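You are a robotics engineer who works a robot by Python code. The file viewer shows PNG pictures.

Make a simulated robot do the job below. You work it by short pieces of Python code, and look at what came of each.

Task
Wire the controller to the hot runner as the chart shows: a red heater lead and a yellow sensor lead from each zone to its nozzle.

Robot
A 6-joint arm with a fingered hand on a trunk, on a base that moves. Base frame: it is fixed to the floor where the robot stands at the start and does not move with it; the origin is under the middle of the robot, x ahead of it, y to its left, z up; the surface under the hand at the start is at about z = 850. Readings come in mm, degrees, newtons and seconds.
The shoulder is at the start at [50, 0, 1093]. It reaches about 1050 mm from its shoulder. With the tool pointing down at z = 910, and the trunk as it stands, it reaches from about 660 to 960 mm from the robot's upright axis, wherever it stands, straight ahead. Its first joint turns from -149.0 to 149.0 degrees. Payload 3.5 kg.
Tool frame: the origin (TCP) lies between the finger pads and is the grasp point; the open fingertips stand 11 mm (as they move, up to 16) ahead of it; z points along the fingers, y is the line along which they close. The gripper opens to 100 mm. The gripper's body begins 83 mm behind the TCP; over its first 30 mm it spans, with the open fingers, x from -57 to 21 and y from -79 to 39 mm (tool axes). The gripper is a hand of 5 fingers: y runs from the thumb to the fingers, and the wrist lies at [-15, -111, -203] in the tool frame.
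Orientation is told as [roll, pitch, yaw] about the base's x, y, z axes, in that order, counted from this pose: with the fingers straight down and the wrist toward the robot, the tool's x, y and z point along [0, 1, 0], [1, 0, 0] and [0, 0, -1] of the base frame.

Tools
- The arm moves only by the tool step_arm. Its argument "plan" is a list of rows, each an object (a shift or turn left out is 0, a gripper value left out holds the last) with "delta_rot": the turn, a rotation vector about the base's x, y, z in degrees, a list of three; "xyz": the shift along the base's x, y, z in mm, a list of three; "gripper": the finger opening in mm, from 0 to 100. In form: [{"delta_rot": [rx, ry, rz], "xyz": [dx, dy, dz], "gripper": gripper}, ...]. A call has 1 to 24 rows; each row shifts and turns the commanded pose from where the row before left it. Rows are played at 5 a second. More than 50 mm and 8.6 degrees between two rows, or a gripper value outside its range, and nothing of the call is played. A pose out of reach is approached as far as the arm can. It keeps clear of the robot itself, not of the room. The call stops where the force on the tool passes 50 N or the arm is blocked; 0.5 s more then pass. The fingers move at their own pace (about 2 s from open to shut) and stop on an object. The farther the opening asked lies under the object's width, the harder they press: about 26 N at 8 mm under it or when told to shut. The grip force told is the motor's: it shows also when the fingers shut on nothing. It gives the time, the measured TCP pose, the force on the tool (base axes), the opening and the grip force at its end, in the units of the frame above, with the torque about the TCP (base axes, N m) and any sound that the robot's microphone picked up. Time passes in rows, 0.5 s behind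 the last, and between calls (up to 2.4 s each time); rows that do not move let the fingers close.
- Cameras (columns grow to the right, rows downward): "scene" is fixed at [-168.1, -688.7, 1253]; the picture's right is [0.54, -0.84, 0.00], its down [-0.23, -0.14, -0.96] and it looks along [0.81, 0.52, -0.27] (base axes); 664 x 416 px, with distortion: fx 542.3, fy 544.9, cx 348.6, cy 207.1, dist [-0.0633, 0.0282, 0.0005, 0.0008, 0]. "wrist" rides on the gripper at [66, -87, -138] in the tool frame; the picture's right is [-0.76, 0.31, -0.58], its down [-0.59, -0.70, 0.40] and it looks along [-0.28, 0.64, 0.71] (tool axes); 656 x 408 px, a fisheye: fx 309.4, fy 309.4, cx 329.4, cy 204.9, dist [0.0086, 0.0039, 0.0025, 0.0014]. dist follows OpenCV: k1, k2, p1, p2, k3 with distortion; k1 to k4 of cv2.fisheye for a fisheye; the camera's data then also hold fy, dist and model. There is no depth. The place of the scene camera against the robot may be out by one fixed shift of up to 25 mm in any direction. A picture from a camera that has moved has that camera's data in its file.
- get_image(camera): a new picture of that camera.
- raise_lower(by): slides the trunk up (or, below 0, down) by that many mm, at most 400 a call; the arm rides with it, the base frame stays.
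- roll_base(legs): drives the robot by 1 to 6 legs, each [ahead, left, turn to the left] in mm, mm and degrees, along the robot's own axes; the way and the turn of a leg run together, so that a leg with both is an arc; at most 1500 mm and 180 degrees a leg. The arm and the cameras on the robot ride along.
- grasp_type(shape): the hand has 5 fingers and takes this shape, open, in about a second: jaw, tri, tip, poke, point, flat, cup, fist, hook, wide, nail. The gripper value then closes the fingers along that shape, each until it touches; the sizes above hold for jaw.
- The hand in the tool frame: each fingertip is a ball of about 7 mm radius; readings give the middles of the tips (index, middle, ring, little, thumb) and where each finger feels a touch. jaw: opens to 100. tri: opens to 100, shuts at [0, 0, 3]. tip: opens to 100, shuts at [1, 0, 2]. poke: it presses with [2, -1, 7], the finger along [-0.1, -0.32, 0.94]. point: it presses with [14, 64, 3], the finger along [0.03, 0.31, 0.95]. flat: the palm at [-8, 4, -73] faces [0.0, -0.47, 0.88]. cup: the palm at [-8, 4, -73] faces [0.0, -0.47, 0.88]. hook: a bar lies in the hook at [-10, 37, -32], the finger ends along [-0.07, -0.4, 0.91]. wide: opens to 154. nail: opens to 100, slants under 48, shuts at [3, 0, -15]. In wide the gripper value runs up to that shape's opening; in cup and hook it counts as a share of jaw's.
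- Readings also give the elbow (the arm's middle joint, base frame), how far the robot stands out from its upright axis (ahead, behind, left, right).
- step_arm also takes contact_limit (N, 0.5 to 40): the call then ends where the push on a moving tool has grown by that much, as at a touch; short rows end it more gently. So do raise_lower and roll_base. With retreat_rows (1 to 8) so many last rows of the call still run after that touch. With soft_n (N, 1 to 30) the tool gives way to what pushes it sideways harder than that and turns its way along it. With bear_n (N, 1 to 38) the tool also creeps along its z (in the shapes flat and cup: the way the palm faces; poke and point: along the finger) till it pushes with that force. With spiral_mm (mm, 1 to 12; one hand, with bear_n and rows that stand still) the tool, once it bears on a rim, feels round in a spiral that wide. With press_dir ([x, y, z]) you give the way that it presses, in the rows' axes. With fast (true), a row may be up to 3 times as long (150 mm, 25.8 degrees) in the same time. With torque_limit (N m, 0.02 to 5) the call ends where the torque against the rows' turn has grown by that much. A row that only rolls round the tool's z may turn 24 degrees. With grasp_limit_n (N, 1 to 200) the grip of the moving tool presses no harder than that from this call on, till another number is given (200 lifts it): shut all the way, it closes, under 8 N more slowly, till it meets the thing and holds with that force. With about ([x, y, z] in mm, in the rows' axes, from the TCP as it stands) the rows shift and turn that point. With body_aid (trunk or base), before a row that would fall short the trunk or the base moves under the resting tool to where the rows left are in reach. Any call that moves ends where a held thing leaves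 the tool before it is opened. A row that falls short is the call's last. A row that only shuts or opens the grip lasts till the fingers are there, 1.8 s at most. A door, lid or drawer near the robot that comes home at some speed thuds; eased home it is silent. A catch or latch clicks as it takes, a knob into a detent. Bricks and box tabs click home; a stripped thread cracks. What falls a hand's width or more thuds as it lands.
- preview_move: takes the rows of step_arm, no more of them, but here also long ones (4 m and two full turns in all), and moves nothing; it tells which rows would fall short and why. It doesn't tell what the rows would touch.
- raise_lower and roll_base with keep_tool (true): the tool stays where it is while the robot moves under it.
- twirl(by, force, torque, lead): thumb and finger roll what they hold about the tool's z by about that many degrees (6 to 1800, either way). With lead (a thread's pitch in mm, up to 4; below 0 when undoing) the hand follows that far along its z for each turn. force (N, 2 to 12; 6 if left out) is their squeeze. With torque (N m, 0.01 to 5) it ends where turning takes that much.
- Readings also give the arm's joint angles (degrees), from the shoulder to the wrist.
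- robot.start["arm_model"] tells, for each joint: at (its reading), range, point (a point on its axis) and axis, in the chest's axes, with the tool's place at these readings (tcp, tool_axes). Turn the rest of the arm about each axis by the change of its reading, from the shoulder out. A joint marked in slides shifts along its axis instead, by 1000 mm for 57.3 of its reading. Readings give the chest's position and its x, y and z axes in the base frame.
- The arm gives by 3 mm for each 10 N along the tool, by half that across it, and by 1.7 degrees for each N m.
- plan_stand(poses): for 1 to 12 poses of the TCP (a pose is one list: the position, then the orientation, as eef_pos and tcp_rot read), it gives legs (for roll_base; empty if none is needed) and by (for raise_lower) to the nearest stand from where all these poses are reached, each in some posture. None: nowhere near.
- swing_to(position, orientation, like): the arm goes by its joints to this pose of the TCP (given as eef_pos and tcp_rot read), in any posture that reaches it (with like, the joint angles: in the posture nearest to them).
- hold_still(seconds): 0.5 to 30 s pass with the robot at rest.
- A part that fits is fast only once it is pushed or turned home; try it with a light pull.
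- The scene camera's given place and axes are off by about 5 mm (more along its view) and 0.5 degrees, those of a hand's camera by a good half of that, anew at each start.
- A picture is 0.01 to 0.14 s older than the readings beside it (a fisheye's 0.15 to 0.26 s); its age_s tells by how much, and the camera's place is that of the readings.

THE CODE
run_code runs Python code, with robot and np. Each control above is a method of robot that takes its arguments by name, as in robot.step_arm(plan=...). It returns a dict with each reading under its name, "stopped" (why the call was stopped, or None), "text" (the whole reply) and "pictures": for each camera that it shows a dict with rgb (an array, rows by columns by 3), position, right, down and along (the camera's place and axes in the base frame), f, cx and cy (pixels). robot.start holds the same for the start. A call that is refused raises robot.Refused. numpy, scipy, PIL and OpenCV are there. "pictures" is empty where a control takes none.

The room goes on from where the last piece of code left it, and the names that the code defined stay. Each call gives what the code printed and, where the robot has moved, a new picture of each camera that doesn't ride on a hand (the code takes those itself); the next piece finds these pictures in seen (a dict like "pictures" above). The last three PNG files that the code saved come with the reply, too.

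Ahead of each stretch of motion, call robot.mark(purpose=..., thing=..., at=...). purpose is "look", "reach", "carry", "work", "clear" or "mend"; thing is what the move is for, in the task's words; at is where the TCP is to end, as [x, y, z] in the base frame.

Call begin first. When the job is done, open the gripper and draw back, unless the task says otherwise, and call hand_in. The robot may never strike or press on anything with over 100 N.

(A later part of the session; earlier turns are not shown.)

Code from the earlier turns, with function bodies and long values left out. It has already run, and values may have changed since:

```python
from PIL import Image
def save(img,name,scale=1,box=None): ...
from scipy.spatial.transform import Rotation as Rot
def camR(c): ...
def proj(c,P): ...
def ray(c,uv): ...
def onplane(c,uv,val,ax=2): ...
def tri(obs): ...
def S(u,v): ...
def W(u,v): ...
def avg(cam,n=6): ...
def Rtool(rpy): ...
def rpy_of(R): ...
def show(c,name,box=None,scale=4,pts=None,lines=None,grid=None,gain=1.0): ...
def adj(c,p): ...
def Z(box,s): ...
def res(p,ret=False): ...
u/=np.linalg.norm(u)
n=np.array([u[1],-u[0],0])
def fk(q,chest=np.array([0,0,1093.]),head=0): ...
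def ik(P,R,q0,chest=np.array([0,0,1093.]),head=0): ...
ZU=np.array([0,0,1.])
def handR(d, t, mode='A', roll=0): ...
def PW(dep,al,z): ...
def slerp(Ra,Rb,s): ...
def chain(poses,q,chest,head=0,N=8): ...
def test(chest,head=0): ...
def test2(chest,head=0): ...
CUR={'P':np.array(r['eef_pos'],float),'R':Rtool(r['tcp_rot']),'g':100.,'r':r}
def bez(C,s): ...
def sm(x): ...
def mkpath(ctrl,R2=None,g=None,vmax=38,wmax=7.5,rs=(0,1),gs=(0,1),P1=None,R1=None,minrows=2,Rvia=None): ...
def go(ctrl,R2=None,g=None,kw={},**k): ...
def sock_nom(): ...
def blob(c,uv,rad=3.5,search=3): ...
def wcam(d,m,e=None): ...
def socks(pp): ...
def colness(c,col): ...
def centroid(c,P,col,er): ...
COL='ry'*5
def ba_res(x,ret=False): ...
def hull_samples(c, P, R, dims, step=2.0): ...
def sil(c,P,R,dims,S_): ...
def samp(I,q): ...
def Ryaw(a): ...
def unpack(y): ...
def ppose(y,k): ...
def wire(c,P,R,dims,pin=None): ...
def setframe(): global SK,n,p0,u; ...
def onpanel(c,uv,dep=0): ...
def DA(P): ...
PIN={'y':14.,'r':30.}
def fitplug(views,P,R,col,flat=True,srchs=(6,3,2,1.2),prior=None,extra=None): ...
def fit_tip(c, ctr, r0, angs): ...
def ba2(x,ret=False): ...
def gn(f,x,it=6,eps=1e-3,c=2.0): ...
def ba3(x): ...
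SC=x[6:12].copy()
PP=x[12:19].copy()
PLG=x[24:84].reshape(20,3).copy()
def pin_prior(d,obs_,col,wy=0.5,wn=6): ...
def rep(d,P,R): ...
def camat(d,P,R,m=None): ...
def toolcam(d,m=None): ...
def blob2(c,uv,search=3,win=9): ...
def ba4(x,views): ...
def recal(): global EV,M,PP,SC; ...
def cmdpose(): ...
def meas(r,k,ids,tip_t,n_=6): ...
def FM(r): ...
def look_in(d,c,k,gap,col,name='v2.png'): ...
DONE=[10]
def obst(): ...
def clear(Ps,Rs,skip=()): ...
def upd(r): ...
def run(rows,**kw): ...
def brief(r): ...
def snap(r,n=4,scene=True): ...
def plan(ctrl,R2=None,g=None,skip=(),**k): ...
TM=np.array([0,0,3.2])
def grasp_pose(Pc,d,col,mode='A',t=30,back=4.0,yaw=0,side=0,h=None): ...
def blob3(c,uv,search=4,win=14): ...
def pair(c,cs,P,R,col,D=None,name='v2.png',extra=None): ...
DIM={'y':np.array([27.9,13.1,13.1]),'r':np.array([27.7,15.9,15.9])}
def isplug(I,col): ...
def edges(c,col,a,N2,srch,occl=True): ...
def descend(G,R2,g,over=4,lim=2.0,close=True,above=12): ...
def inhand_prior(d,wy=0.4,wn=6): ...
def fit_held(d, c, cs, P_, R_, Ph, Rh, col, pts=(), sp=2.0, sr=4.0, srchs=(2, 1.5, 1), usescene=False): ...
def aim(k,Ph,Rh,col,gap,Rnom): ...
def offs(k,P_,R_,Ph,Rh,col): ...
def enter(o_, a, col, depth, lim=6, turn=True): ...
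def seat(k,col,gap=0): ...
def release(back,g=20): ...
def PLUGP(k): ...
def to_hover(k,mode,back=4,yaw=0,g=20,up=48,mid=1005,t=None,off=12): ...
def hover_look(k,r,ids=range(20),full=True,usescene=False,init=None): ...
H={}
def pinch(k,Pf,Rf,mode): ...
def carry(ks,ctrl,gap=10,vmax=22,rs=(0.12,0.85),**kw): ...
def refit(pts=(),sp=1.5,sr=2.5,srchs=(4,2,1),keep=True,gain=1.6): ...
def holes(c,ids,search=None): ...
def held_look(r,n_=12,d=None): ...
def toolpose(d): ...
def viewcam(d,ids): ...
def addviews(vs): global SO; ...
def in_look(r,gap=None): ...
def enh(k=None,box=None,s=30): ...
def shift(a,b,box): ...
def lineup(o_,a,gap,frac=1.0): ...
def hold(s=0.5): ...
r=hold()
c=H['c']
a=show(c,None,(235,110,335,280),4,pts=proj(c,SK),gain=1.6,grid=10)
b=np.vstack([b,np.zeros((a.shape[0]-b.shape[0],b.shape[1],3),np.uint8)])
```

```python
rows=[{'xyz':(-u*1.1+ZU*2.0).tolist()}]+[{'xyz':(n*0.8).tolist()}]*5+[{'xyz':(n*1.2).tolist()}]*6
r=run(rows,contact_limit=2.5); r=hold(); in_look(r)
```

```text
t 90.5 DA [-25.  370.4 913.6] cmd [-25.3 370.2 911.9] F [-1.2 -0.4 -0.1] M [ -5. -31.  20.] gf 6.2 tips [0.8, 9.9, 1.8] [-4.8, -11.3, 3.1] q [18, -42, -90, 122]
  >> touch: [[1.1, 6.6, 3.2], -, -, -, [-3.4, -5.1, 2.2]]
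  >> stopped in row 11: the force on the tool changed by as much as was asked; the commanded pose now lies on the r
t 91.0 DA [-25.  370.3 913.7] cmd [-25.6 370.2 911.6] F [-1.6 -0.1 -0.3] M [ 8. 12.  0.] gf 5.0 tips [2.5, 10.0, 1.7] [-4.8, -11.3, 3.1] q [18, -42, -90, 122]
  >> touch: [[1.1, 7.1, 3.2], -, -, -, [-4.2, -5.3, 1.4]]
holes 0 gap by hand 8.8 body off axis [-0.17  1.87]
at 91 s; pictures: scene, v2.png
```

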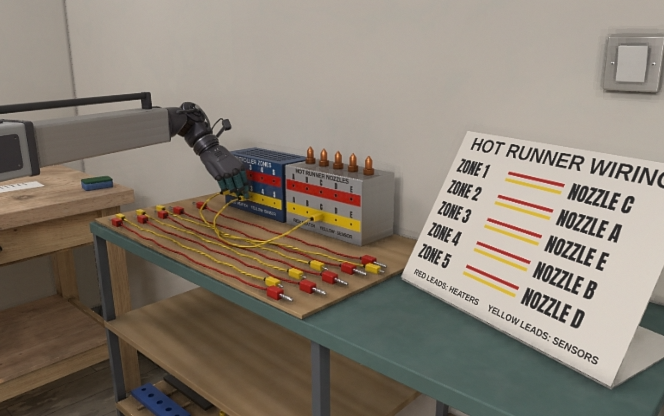

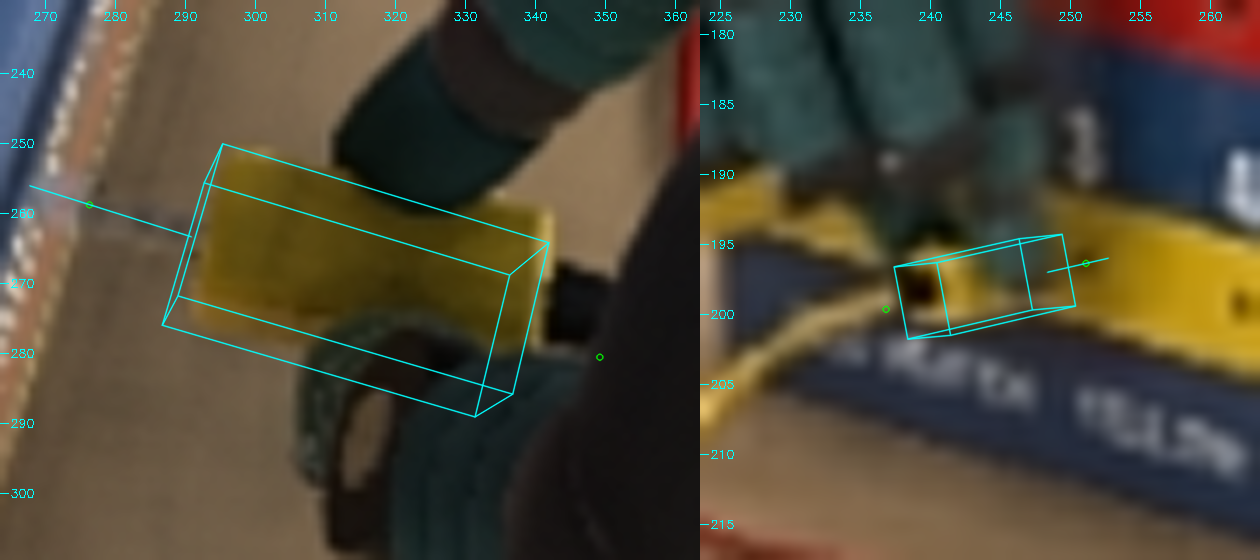

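```python
rows=[{'xyz':(u*1.2-ZU*.9).tolist()}]*2+[{'xyz':(n*1.0).tolist()}]*6
r=run(rows,contact_limit=4.5); r=hold(); in_look(r)
```

```text
t 92.8 DA [-20.5 373.1 912.3] cmd [-19.6 372.6 910.3] F [-3.9 -1.4  0. ] M [-30.  -5. -30.] gf 10.7 tips [1.6, 9.9, 2.0] [-5.5, -10.9, 2.7] q [19, -42, -90, 122]
  >> touch: [[1.5, 6.8, 2.2], -, -, -, [-4.4, -5.6, 1.6]]
t 93.3 DA [-20.5 373.  912.4] cmd [-19.6 372.6 910.3] F [-4.8 -1.5  0.1] M [ -8. -12. -70.] gf 10.7 tips [1.6, 9.9, 2.0] [-5.5, -10.9, 2.7] q [19, -42, -90, 122]
  >> touch: [[0.7, 7.0, 3.1], -, -, -, [-4.0, -4.5, 2.4]]
holes 0 gap by hand 4.7 body off axis [2.22 1.61]
at 93 s; pictures: scene, v2.png
```

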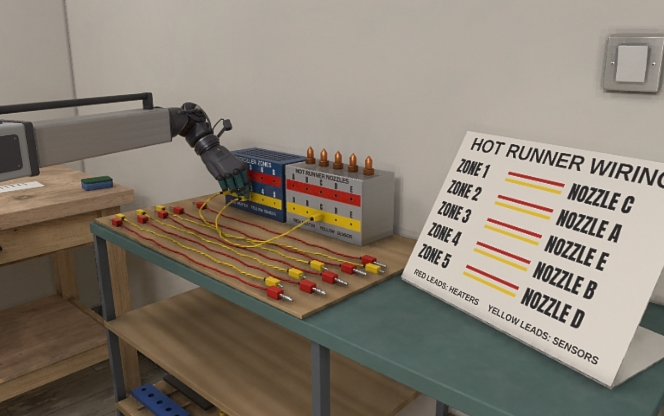

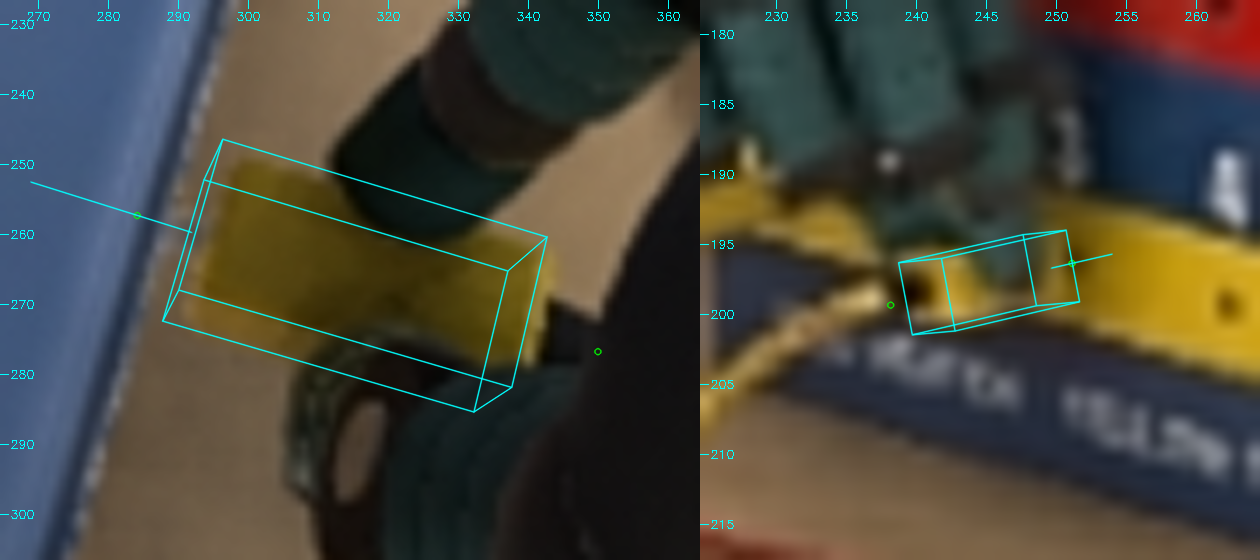

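```python
def regrip(k,col,mode,gap,t=None,back=5,side=2.8,yaw=3):
    t=t or (30 if mode=='A' else 45); sg=-1 if mode=='A' else 1
    R=handR(Ryaw(sg*yaw)@n,t,mode); B_=SK[k]-n*(gap+DIM[col][0]/2+back)-R[:,1]*side+ZU*0.3; G=B_-R@TM
    r=run([{'gripper':DIM[col][1]+9}],grasp_limit_n=200)
    rows,Ps,Rs=mkpath([G],R,None,vmax=6,wmax=5); print(clear(Ps,Rs)); r=run(rows+[{'gripper':0},{}]); return r
def home(dist,lim,step=1.5,dl=np.zeros(3)):
    k=int(round(dist/step)); rows=[{'xyz':(n*dist/k+(dl/3 if i<3 else 0)).tolist()} for i in range(k)]
    return run(rows+[{}],contact_limit=lim)
r=regrip(12,'y','A',6.7)
in_look(r,6.7)
```

```text
t 95.9 DA [-20.4 372.7 912.4] cmd [-19.2 372.4 910.5] F [-0.5 -0.3 -0.2] M [-13. -43.   0.] gf 0.0 tips [0.2, 17.7, 4.5] [-0.3, -19.4, 3.3] q [19, -42, -90, 122]
{'box': (5.8, 0, 1)}
t 98.4 DA [-27.4 374.3 906.5] cmd [-27.3 373.1 906.3] F [ 0.   0.7 -0. ] M [ -5.  30. -20.] gf 26.4 tips [0.0, 14.8, 2.7] [1.5, -6.8, 2.0] q [16, -45, -79, 125]
  >> touch: [[0.2, 10.6, 2.2], -, -, -, [0.0, -2.0, 1.8]]
holes 7 gap by hand 10.1 body off axis [ 2.78 -3.88]
at 98 s; pictures: scene, v2.png
```

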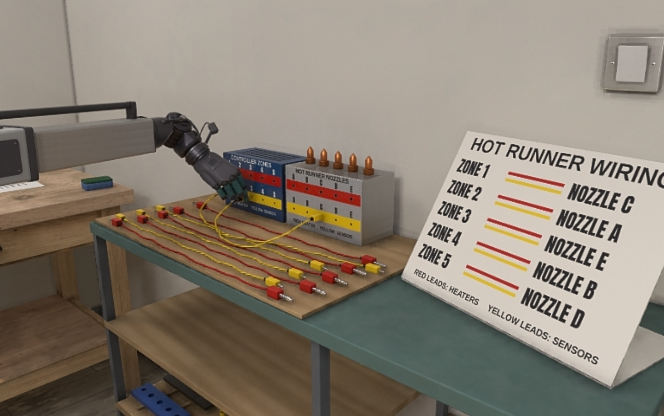

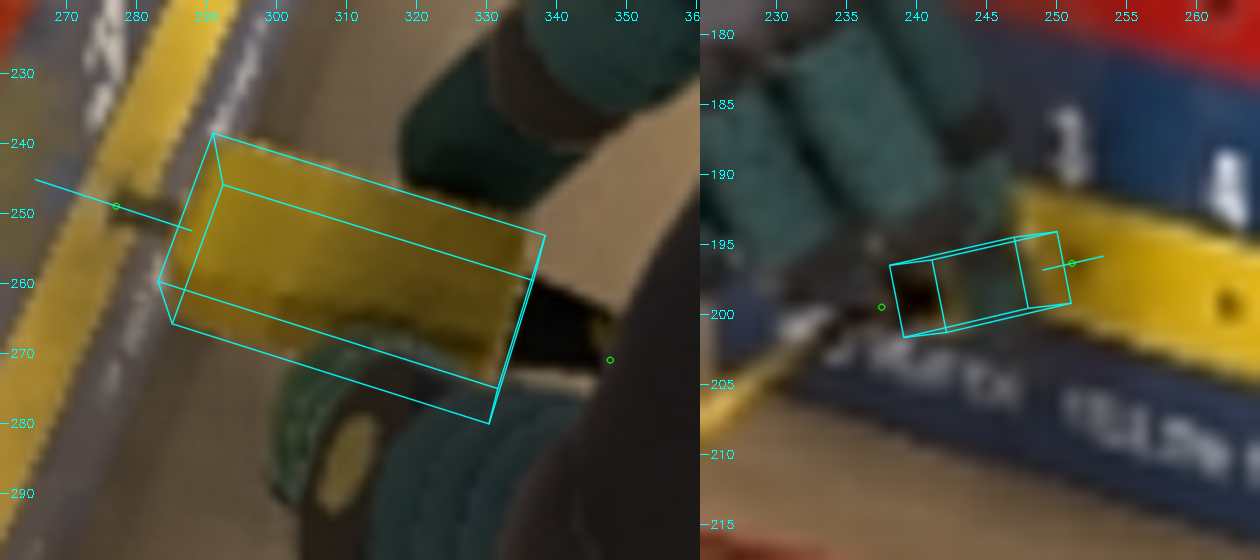

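```python
r=home(14,20)
snapd='snap' in r['text']
def release(r,g=None):
    F=-np.array(r.get('mean force',r['force']))@n; back=max(F,0)*0.42+2.5; g=g or DIM[H['col']][1]+10
    robot.mark(purpose='clear',thing='plug in its socket',at=(CUR['P']-n*back).tolist())
    r=run([{'xyz':(-n*back/3).tolist()}]*3+[{},{'gripper':float(round(g))}]); DONE.append(H['k']); return r
if snapd:
    r=release(r); in_look(r,0)
```

```text
t 100.5 DA [-19.2 372.6 908. ] cmd [-13.3 372.4 906.6] F [-18.6   2.9   0.6] M [  26.   25. -200.] gf 26.3 tips [0.0, 14.8, 2.7] [-6.2, -4.1, 0.0] q [17, -45, -80, 125]
  >> touch: [[0.0, 10.8, 2.6], -, -, -, [-4.6, -0.6, 0.2]]
at 101 s; pictures: scene
```

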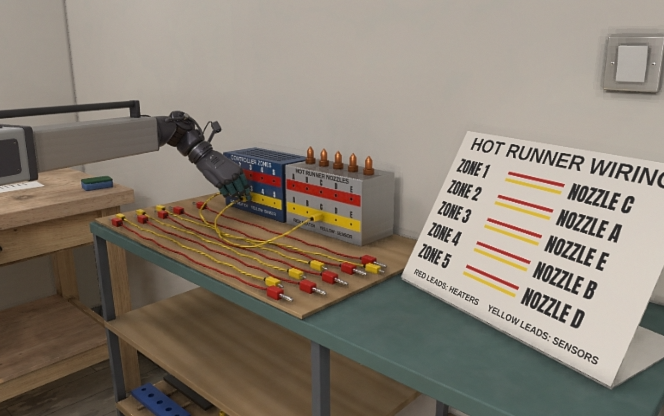

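```python
r=hold(); in_look(r,4)
```

```text
t 101.0 DA [-19.  372.6 908.1] cmd [-13.3 372.3 906.6] F [-19.2   2.9   0.6] M [  26.   86. -180.] gf 26.0 tips [0.0, 14.8, 2.7] [-6.2, -4.1, 0.0] q [17, -45, -80, 125]
  >> touch: [[-0.2, 11.7, 3.5], -, -, -, [-5.4, -1.4, -0.7]]
holes 6 gap by hand 2.5 body off axis [ 1.6  -2.45]
at 101 s; pictures: scene, v2.png
```

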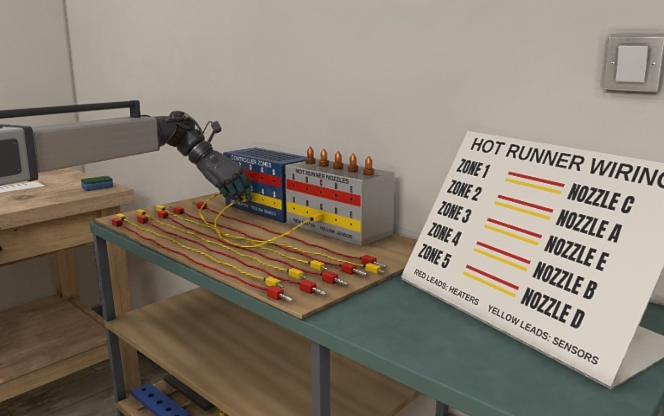

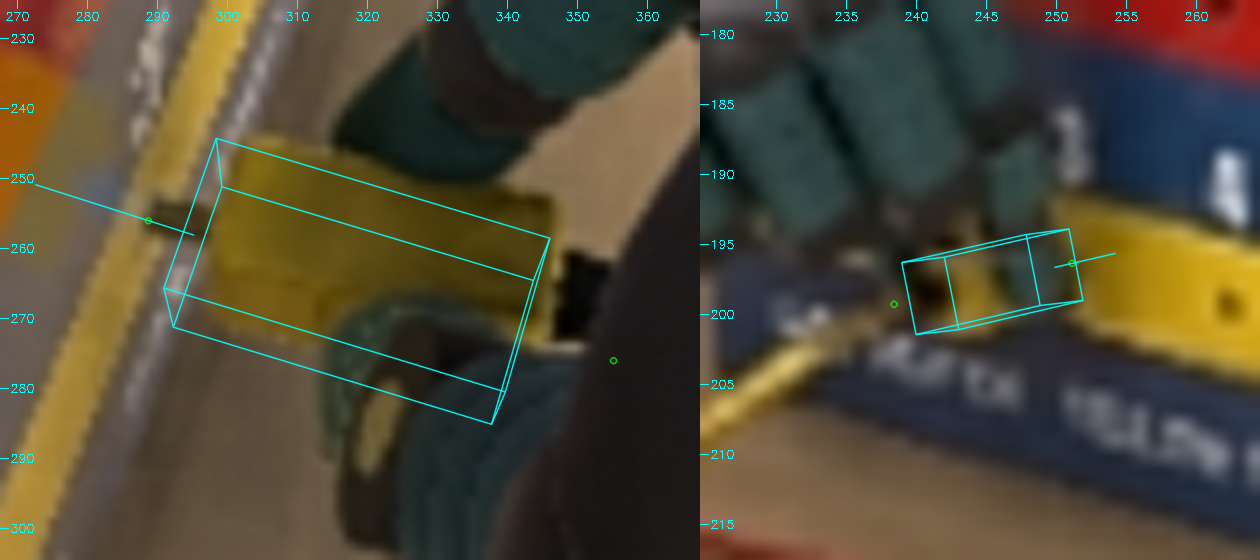

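```python
r=run([{'xyz':(u*1.2-ZU*.2).tolist()}]*4+[{}]); 
r=hold(); in_look(r,4 if 'snap' not in r['text'] else 0)
```

```text
t 102.3 DA [-18.1 375.1 908.1] cmd [-13.4 377.1 905.6] F [-15.1  -2.8   1.7] M [ -15.   28. -260.] gf 26.2 tips [0.1, 16.5, 2.7] [-6.2, -4.1, 0.0] q [17, -45, -80, 126]
  >> touch: [[-0.6, 11.8, 3.3], -, -, -, [-5.2, -0.3, 0.5]]
t 102.8 DA [-17.9 375.5 908.2] cmd [-13.3 377.  905.6] F [-15.5  -3.3   1.2] M [  -8.  -12. -240.] gf 26.1 tips [0.1, 16.5, 2.7] [-6.7, -3.8, -0.3] q [17, -45, -80, 126]
  >> touch: [[-0.4, 13.0, 3.2], -, -, -, [-4.6, 0.4, 0.0]]
holes 6 gap by hand 1.5 body off axis [ 4.5  -2.76]
at 103 s; pictures: scene, v2.png
```

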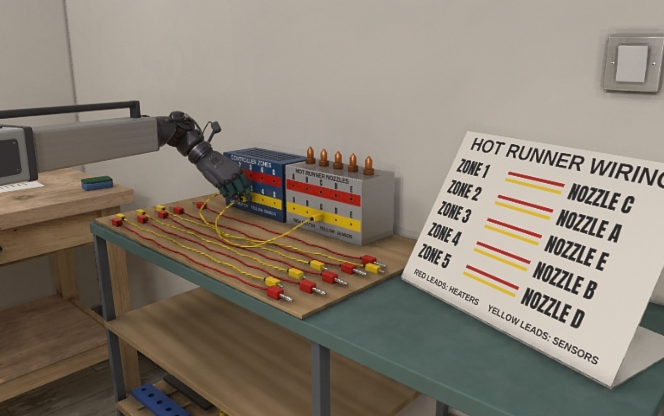

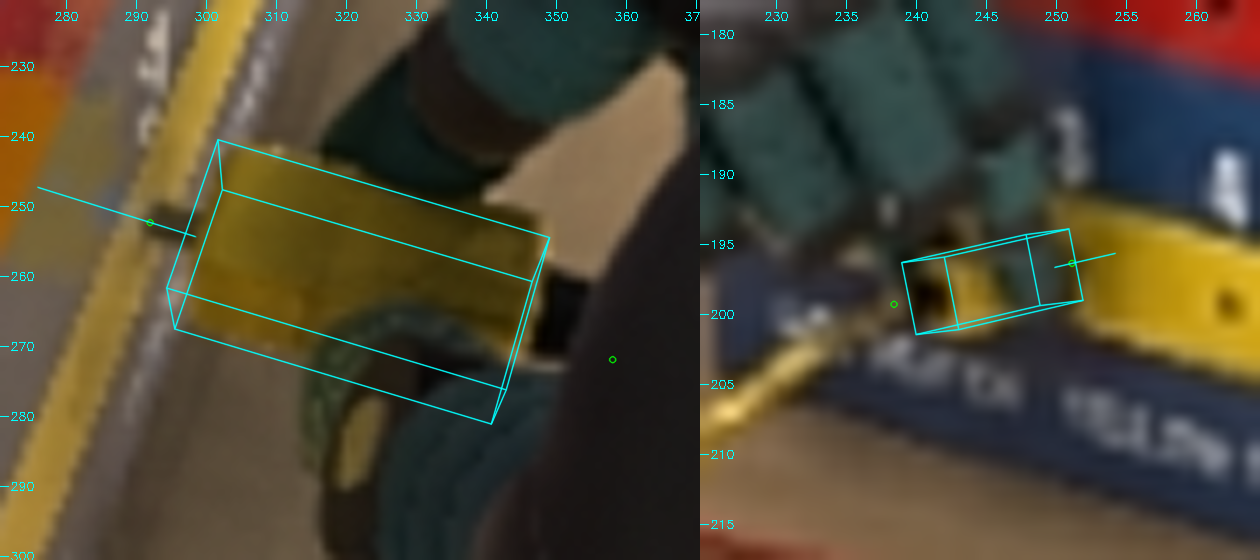

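```python
r=run([{'xyz':(u*1.2+n*.3).tolist()}]*3+[{'xyz':(n*1.0).tolist()}]*3+[{}]); sn='snap' in r['text']
r=hold(); in_look(r,0 if sn else 4)
```

```text
t 104.3 DA [-13.3 378.  907. ] cmd [ -9.3 380.3 905.6] F [-12.1  -5.3  -1. ] M [ -39.   -7. -230.] gf 25.9 tips [0.2, 16.9, 3.3] [-4.6, -2.9, -0.2] q [17, -45, -80, 126]
  >> touch: [[0.4, 13.9, 2.9], -, -, -, [-4.7, 0.7, -0.7]]
  >> heard: snap
t 104.8 DA [-13.3 377.9 907. ] cmd [ -9.3 380.3 905.6] F [-12.6  -5.4  -0.3] M [  -5.   30. -260.] gf 25.9 tips [0.2, 16.9, 3.3] [-4.6, -2.9, -0.2] q [17, -45, -80, 126]
  >> touch: [[0.0, 13.7, 3.4], -, -, -, [-4.2, 0.6, -0.4]]
holes 4 gap by hand -3.0 body off axis [ 7.29 -3.18]
at 105 s; pictures: scene, v2.png
```

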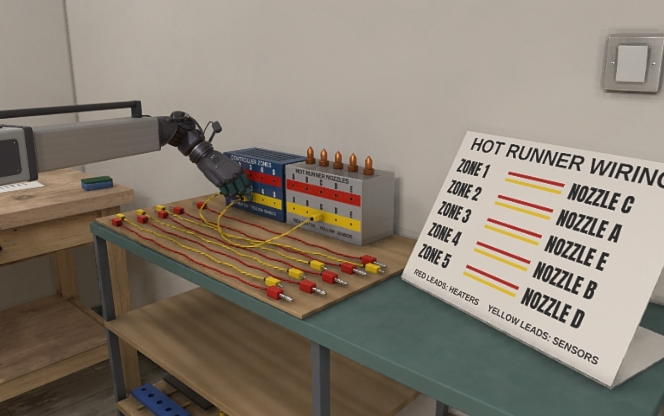

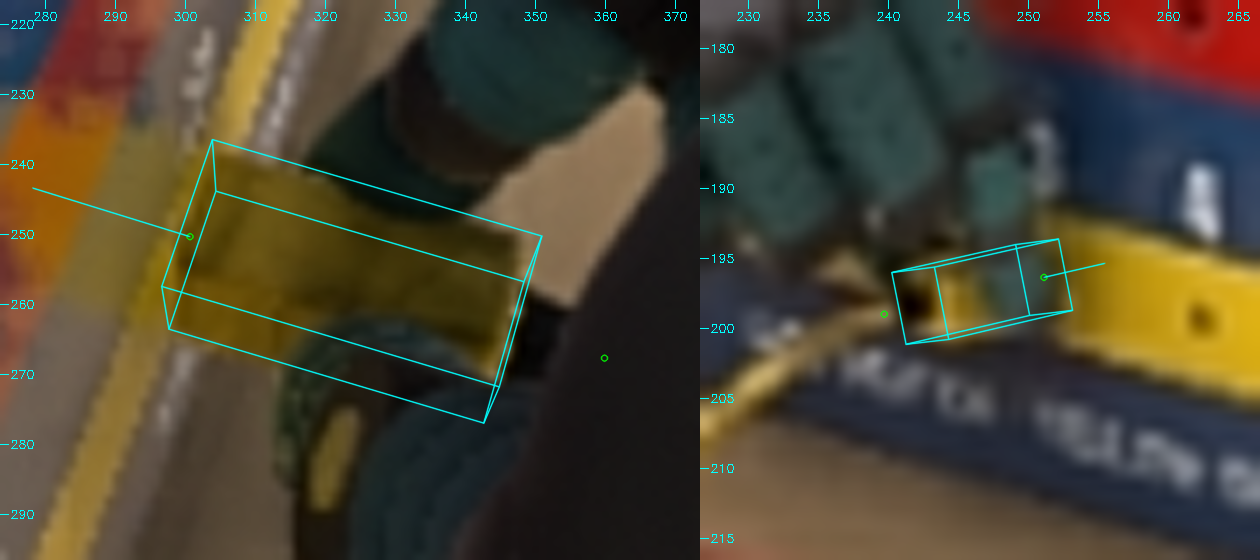

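```python
def release(r,g=None):
    F=-np.array(r.get('mean force',r['force']))@n; back=max(F,0)*0.42+2.5; g=g or DIM[H['col']][1]+11
    yv=CUR['R'][:,1]; off=(CUR['P']-SK[H['k']])@u; want=-1.5*np.sign(yv@u); dl=-n*back+u*(want-off)*0.85
    robot.mark(purpose='clear',thing='plug in its socket',at=(CUR['P']+dl).tolist())
    r=run([{'xyz':(dl/3).tolist()}]*3+[{'gripper':float(round(g))}]); DONE.append(H['k']); return r
r=release(r); in_look(r,0)
cs=H['cs']; show(cs,'v1.png',(300,235,400,300),10,grid=10)
```

```text
t 106.9 DA [-18.2 373.3 905.8] cmd [-17.5 373.2 905.8] F [-0.7 -0.2 -0.1] M [ 1. 51. 50.] gf 0.0 tips [1.0, 21.0, 4.5] [-0.5, -20.4, 3.0] q [16, -45, -79, 125]
holes 6 gap by hand 0.7 body off axis [ 2.49 -4.78]
at 107 s; pictures: scene, v2.png, v1.png
```

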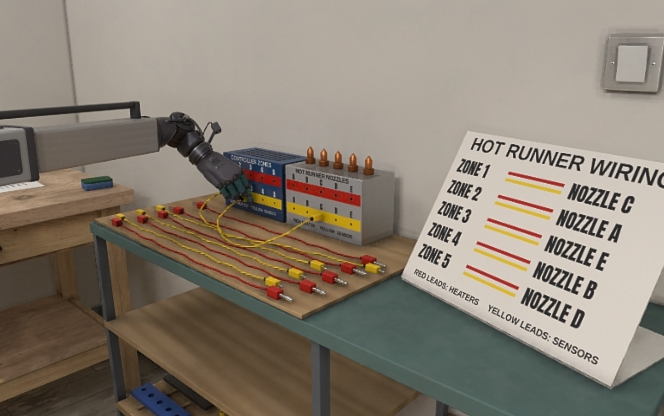

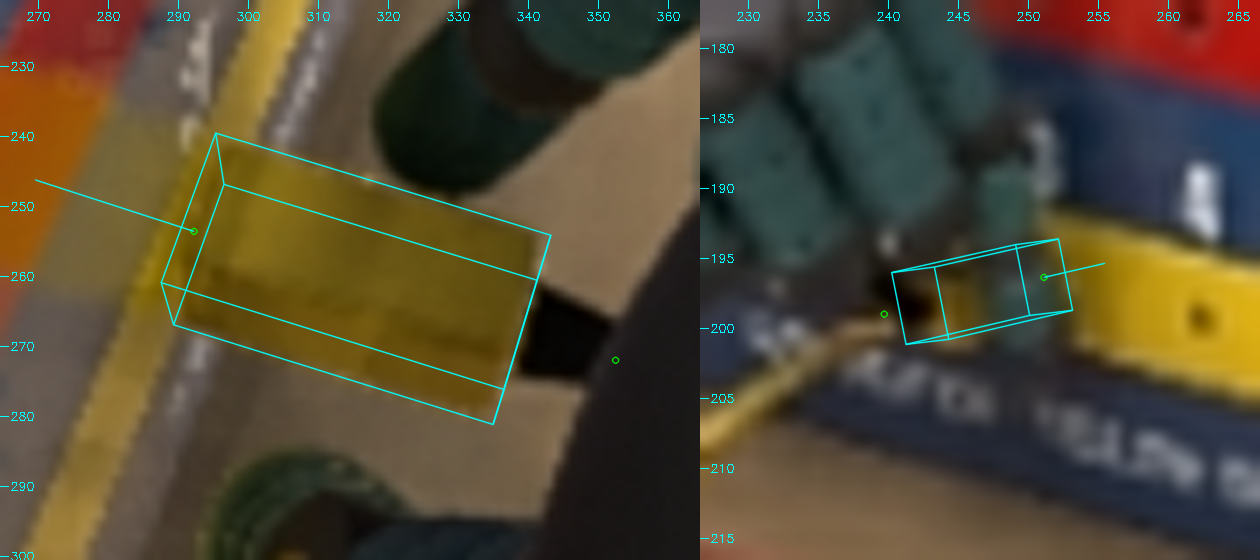

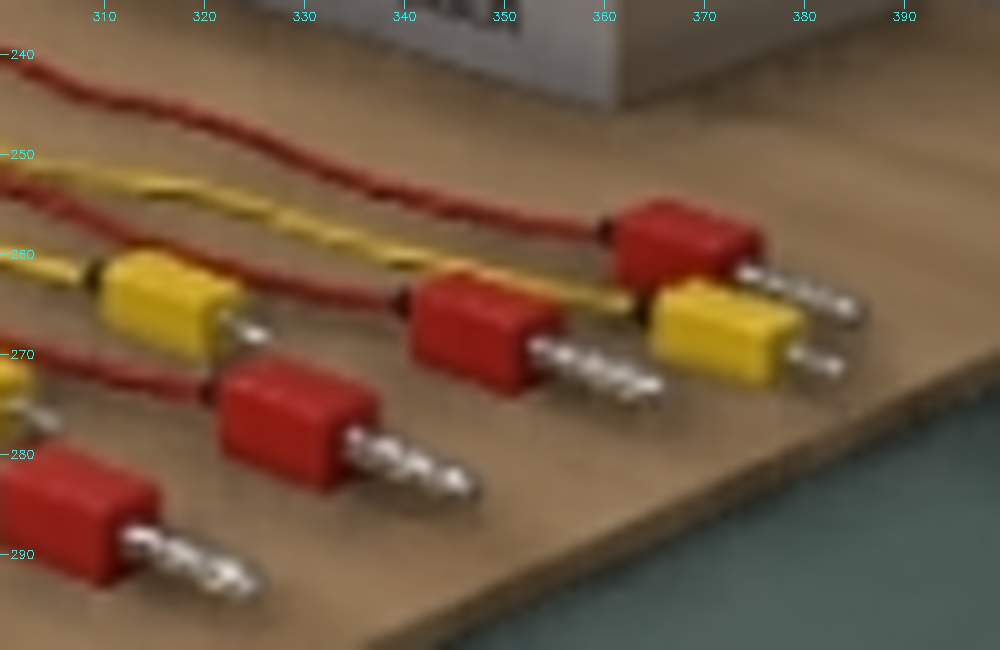

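```python
def locate(k,uv=None,cs=None,yaw=None):
    cs=cs or adj(avg('scene',8),SC); col=COL[k%10]; P,R=PLUGP(k)
    if uv is not None: P=onplane(cs,uv,P[2])[0]
    if yaw is not None: R=Ryaw(yaw)
    P,R,D,s=fitplug([cs],P,R,col,srchs=(2,1.5,1)); PLG[k]=[P[0],P[1],np.degrees(np.arctan2(R[1,0],R[0,0]))]; print(k,DA(P),'yaw',round(PLG[k,2],1),len(s.fun),round(s.cost,1))
locate(17,(372.3,267.8)); locate(16); locate(18)
rows,G=to_hover(17,'B',back=-6,g=15,up=50,yaw=3)
robot.mark(purpose='reach',thing='yellow sensor lead of zone 3, right plug',at=(G+u*10).tolist())
r=run(rows+[{}]); d,c,cs,Pf,Rf=hover_look(17,r,usescene=True)
```

```text
17 [ -85.83 -101.39  865.35] yaw -95.8 18 4.3
16 [-120.99  -72.26  866.75] yaw -102.8 22 4.9
18 [-65.52 -75.38 866.75] yaw -103.5 16 2.6
19 rows; every row is in reach {'box': (15.3, 0, 1), 'p12': (4.7, 0, 1)} hover [ -97.61 -106.55  921.06]
t 111.6 DA [ -98.1 -107.3  921.5] cmd [ -97.6 -106.1  920.9] F [ 0.   0.5 -0.5] M [ 15. -28. -10.] gf 0.1 tips [0.8, 15.4, 3.6] [0.1, -15.6, 3.7] q [12, -21, -36, -34]
plug [ -86.98 -101.38  865.35] moved [-1.14  0.2  -3.28] cost 10.5 65
at 112 s; pictures: scene, v1.png
```

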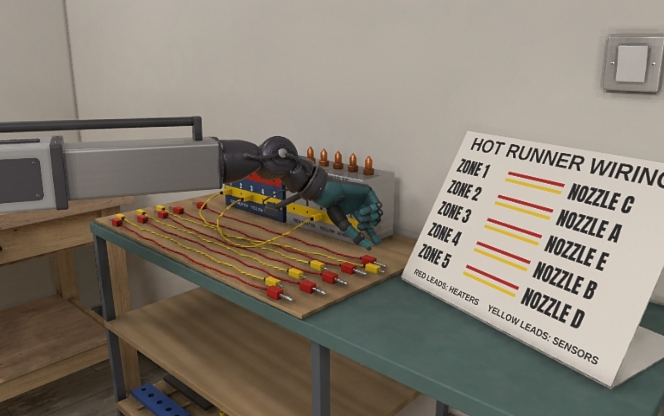

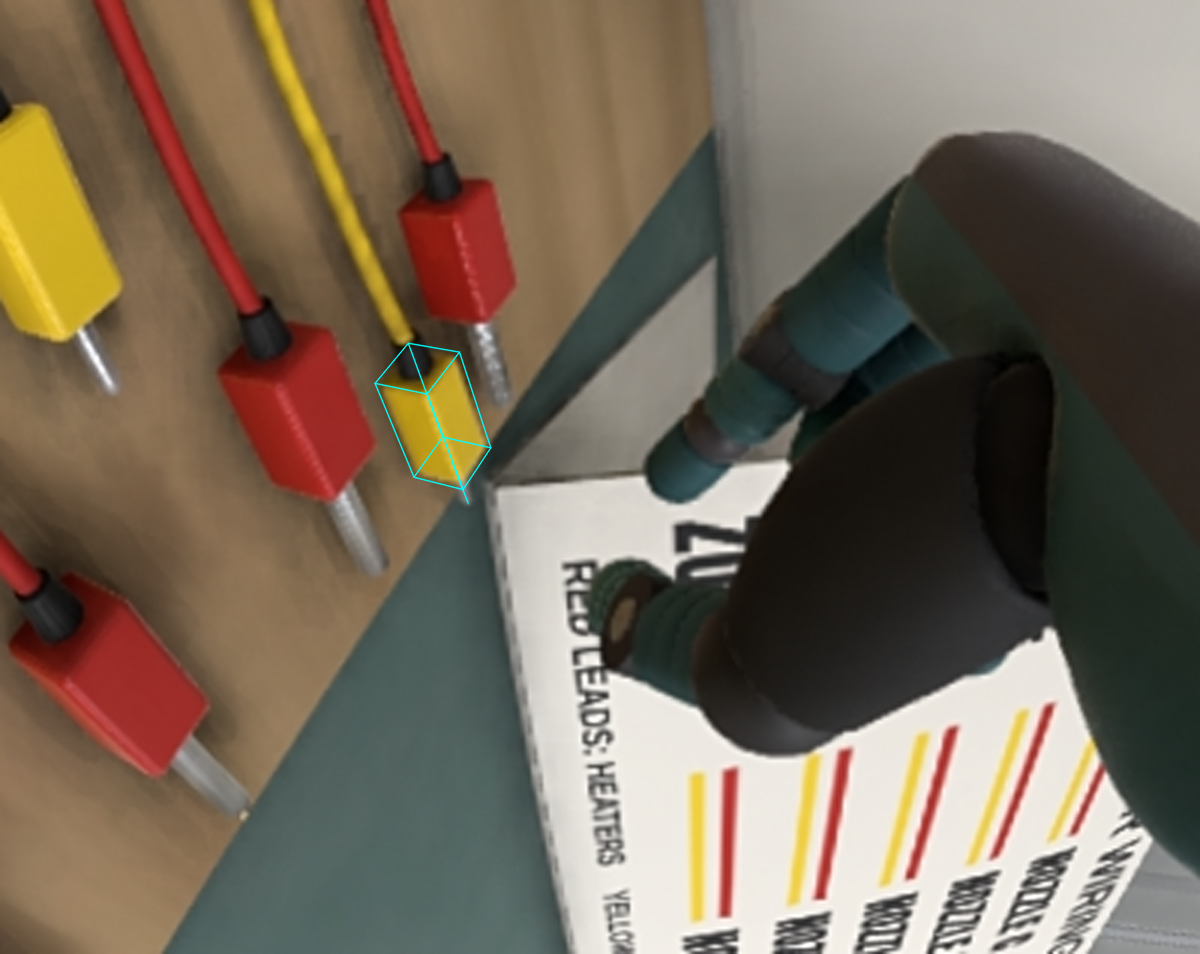

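```python
Gb,R_g=grasp_pose(Pf,Rf[:,0],'y','B',45,back=-20,side=3,h=10.5,yaw=2); Gm,_=grasp_pose(Pf,Rf[:,0],'y','B',45,back=-14,side=0.3,h=10,yaw=2); G,_=grasp_pose(Pf,Rf[:,0],'y','B',45,back=4.5,side=0.3,h=9.5,yaw=2)
rows,Ps,Rs=mkpath([Gb+ZU*30,Gb],R_g,None,vmax=8,wmax=2)
rows+=[{'xyz':((Gm-Gb)/2).tolist()}]*2+[{'xyz':((G-Gm)/4).tolist()}]*4+[{'xyz':[0,0,-1.5]}]*3
print(clear(Ps+[G],Rs+[R_g]))
r=run(rows,contact_limit=3); print('vs G',DA(CUR['P'])-DA(G))
d,c,cs,Pf2,Rf2=hover_look(17,r,init=(Pf,Rf)); P_,R_=toolpose(d); print(DA(d['tips'][[0,4]]@R_.T+P_)-DA(Pf2))
```

```text
{'mat': (11.4, 9, 10)}
t 116.1 DA [-87.1 -95.2 871.1] cmd [-87.6 -94.5 871.1] F [-0.6 -0.8  1. ] M [12. -8.  0.] gf 0.1 tips [1.4, 13.7, 3.1] [0.0, -15.2, 1.6] q [13, -31, -35, -20]
  >> touch: [[7.8, 18.8, -16.9], -, -, -, [7.2, -26.7, -13.2]]
  >> stopped in row 17: the force on the tool changed by as much as was asked; the commanded pose now lies on the r
vs G [-0.13  0.09  0.51]
plug [ -87.11 -105.31  865.35] moved [-0.79 -3.85 10.29] cost 8.8 22
[[ 13.49  10.12   2.29]
 [-15.38   8.97   4.39]]
at 118 s; pictures: scene, v1.png
```

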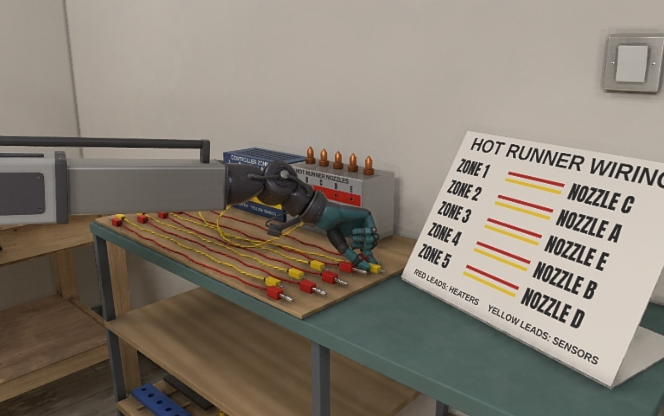

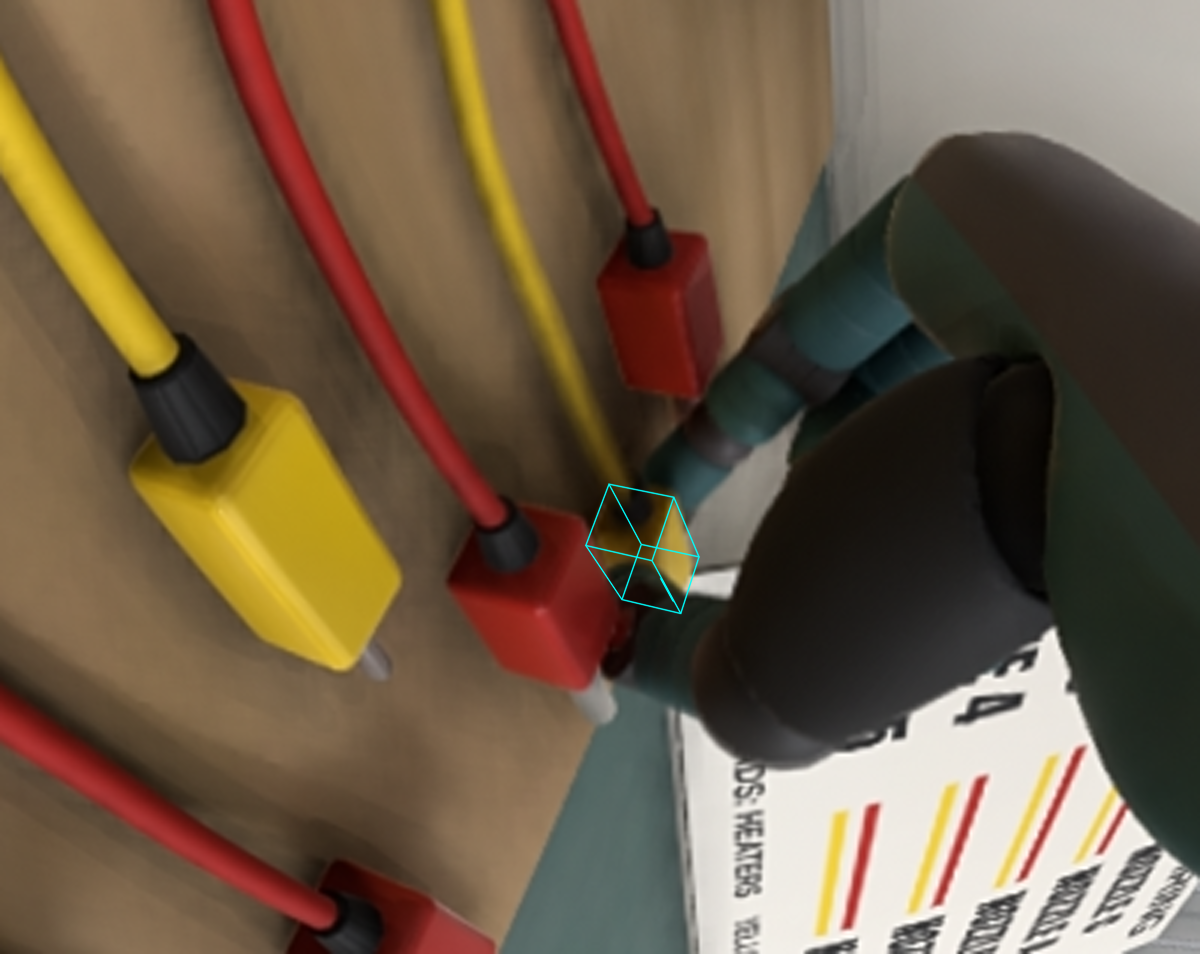

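```python
Pf2,Rf2,D,s=fitplug([cs,c],Pf,Rf,'y',srchs=(1.5,1),prior=lambda P,R:np.r_[(P-Pf)/1.5,np.degrees(np.cross(R[:,0],Rf[:,0]))/3]); print(DA(Pf2),s.x); print(DA(d['tips'][[0,4]]@R_.T+P_)-DA(Pf2))
pair(c,cs,Pf2,Rf2,'y')
```

```text
[ -87.32 -103.38  865.35] [-0.67 -1.91  8.95]
[[ 13.7    8.19   2.29]
 [-15.18   7.04   4.39]]
at 118 s; pictures: v2.png
```

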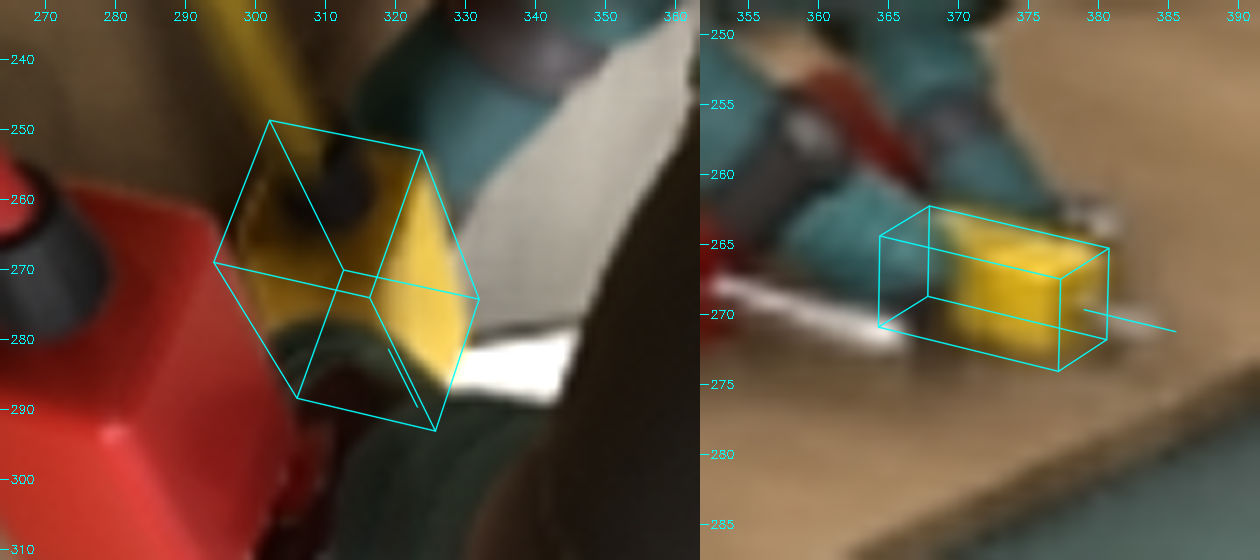

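```python
def pinch(k,Pf,Rf,mode,lim=200):
    col=COL[k%10]; r=run([{'gripper':0},{}],grasp_limit_n=lim); d=snap(r,n=4,scene=False); ct=toolcam(d); P_,R_=toolpose(d)
    Ph=R_.T@(Pf-P_); Ph[1]=d['tips'][[0,4],1].mean()+.3; ax=R_.T@Rf[:,0]; ax[1]=0; ax/=np.linalg.norm(ax); yy=np.array([0,1.,0]); Rh=np.stack([ax,yy,np.cross(ax,yy)],1)
    if mode=='A': Ph,Rh,D=fit_held(d,ct,None,np.zeros(3),np.eye(3),Ph,Rh,col,sp=2,sr=2.5,srchs=(4,2,1))
    H.clear(); H.update(col=col,mode=mode,Ph=Ph,Rh=Rh,R0=CUR['R'].copy(),d0=d,t=np.degrees(np.arcsin(abs(CUR['R'][2,0])))); return d
d=pinch(17,Pf,Rf,'B'); H['k']=19
robot.mark(purpose='carry',thing='yellow sensor lead of zone 3, right plug to nozzle E',at=(SK[19]-n*45+[0,0,4]).tolist())
rows=plan([CUR['P']+ZU*40,PW(-95,-60,915)],handR(Ryaw(15)@-u,45,'B'),vmax=18,wmax=6,rs=(0.4,1)); r=run(rows+[{}])
held_look(r); refit(srchs=(1.5,1))
```

```text
t 118.5 DA [-87.2 -94.9 871.3] cmd [-87.4 -94.7 870.7] F [ 0.2 -0.5  1.8] M [ 30.   5. -30.] gf 17.3 tips [0.4, 12.2, 2.6] [-0.3, -9.6, 2.5] q [13, -31, -35, -20]
  >> touch: [[0.7, 8.2, 3.5], -, -, -, [0.0, -4.6, 2.3]]
5 rows; every row is in reach {'mat': (11.5, 0, 10)}
t 120.7 DA [-96.4 -60.3 914.4] cmd [-95.3 -60.  915. ] F [-0.4  0.1 -0.6] M [  0.   0. -30.] gf 11.5 tips [0.4, 12.2, 2.6] [-0.3, -10.6, 2.9] q [11, -13, -33, -43]
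  >> touch: [[1.2, 6.9, 2.8], -, -, -, [-0.1, -4.9, 3.3]]
holes [(8, [0.0, -0.1]), (9, [0.2, 0.1]), (18, [-0.1, 0.0]), (19, [-0.2, 0.1])] true-cmd [ 0.25  0.28 -0.31]
plug in tool [-2.95  1.16 10.21] pitch up 1.6 yaw vs n -74.1 roll -0.4
  cost 3.7 edges [15] ptres [] axis in tool [-0.73  0.02  0.69]
tip-hole [ -83.91 -125.24    6.7 ] axis yaw/pitch [-55.08   1.6 ]
at 121 s; pictures: scene, v2.png
```

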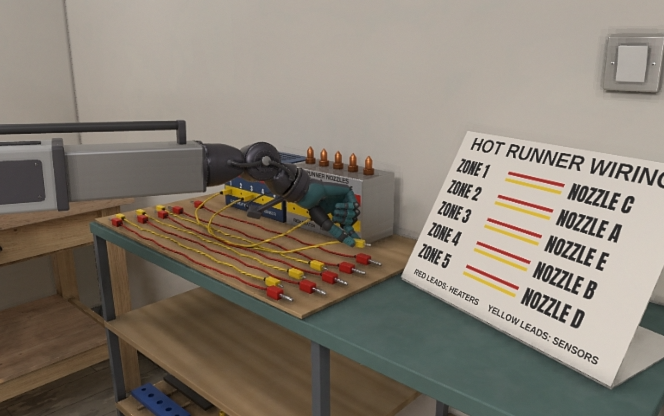

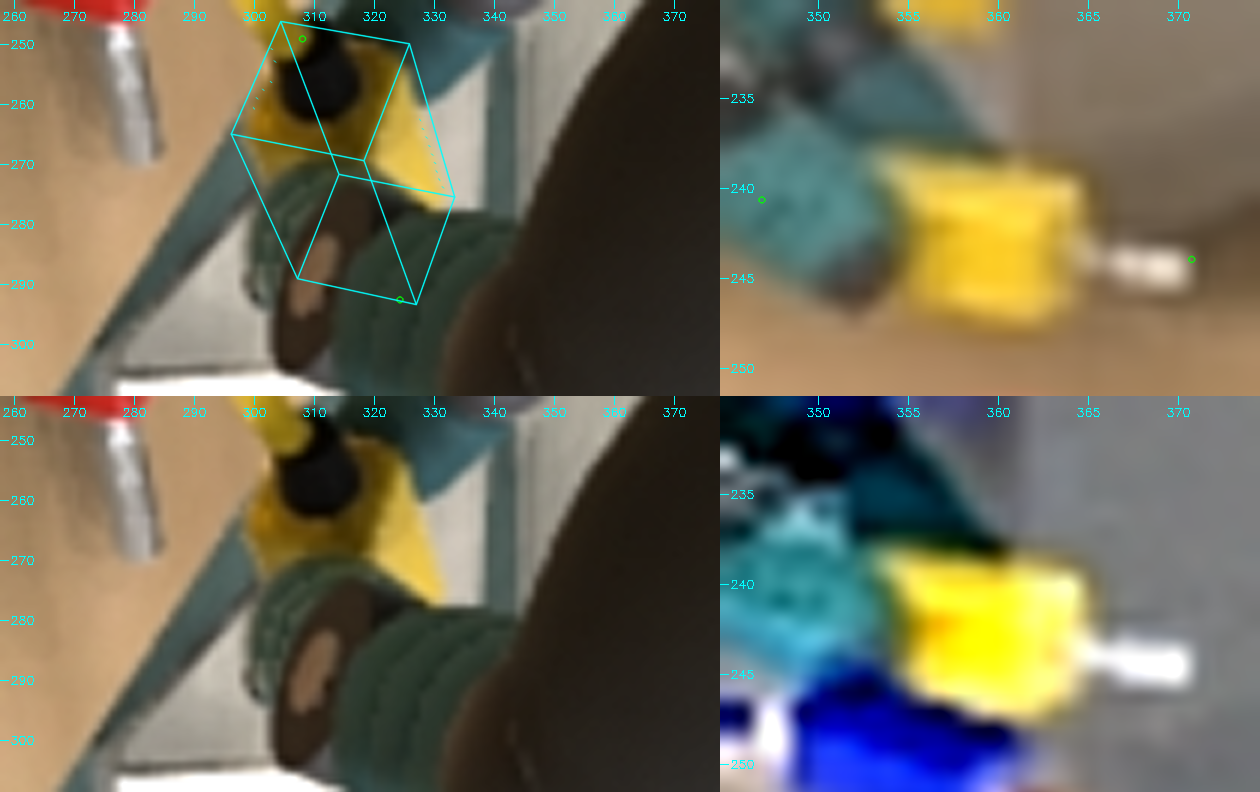

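```python
refit([('s','tip',(370.8,244.6),.4),('w','boot',(307.7,249.0),.8)],srchs=(1.5,1)); H['Ph'],H['Rh']=H['Ph1'],H['Rh1']; H['ref']=H['d']
tgt,RI=aim(19,H['Ph'],H['Rh'],'y',8,handR(n,45,'B'))
rows=plan([PW(-95,10,920),tgt-n*25,tgt],RI,None,vmax=18,wmax=7,rs=(0,0.85)); r=run(rows+[{}])
held_look(r,20); refit(srchs=(2.5,1.5,1),sr=1.5); enh()
```

```text
plug in tool [-2.99  1.28 10.39] pitch up 1.3 yaw vs n -73.9 roll 0.2
  cost 4.1 edges [17] ptres [array([ 0. , -0.6]), array([0.3, 0.1])] axis in tool [-0.72  0.02  0.69]
tip-hole [ -83.63 -125.34    6.44] axis yaw/pitch [-55.02   1.26]
13 rows; every row is in reach {}
t 123.8 DA [-46.3  27.7 908.4] cmd [-45.1  28.5 909. ] F [-0.5  0.2 -0.8] M [ -8. -12.  10.] gf 11.1 tips [0.4, 12.2, 2.6] [2.0, -10.4, 2.3] q [16, 54, -75, -139]
  >> touch: [[0.8, 8.2, 3.8], -, -, -, [1.1, -5.2, 3.0]]
holes [] true-cmd [-0.3  -0.52 -0.41]
plug in tool [-1.23  1.44  9.87] pitch up -0.1 yaw vs n -0.3 roll 0.3
  cost 1.0 edges [5] ptres [] axis in tool [-0.72  0.02  0.69]
tip-hole [-9.72 -0.91 -1.44] axis yaw/pitch [-0.34 -0.09]
at 124 s; pictures: scene, v2.png, v1.png
```

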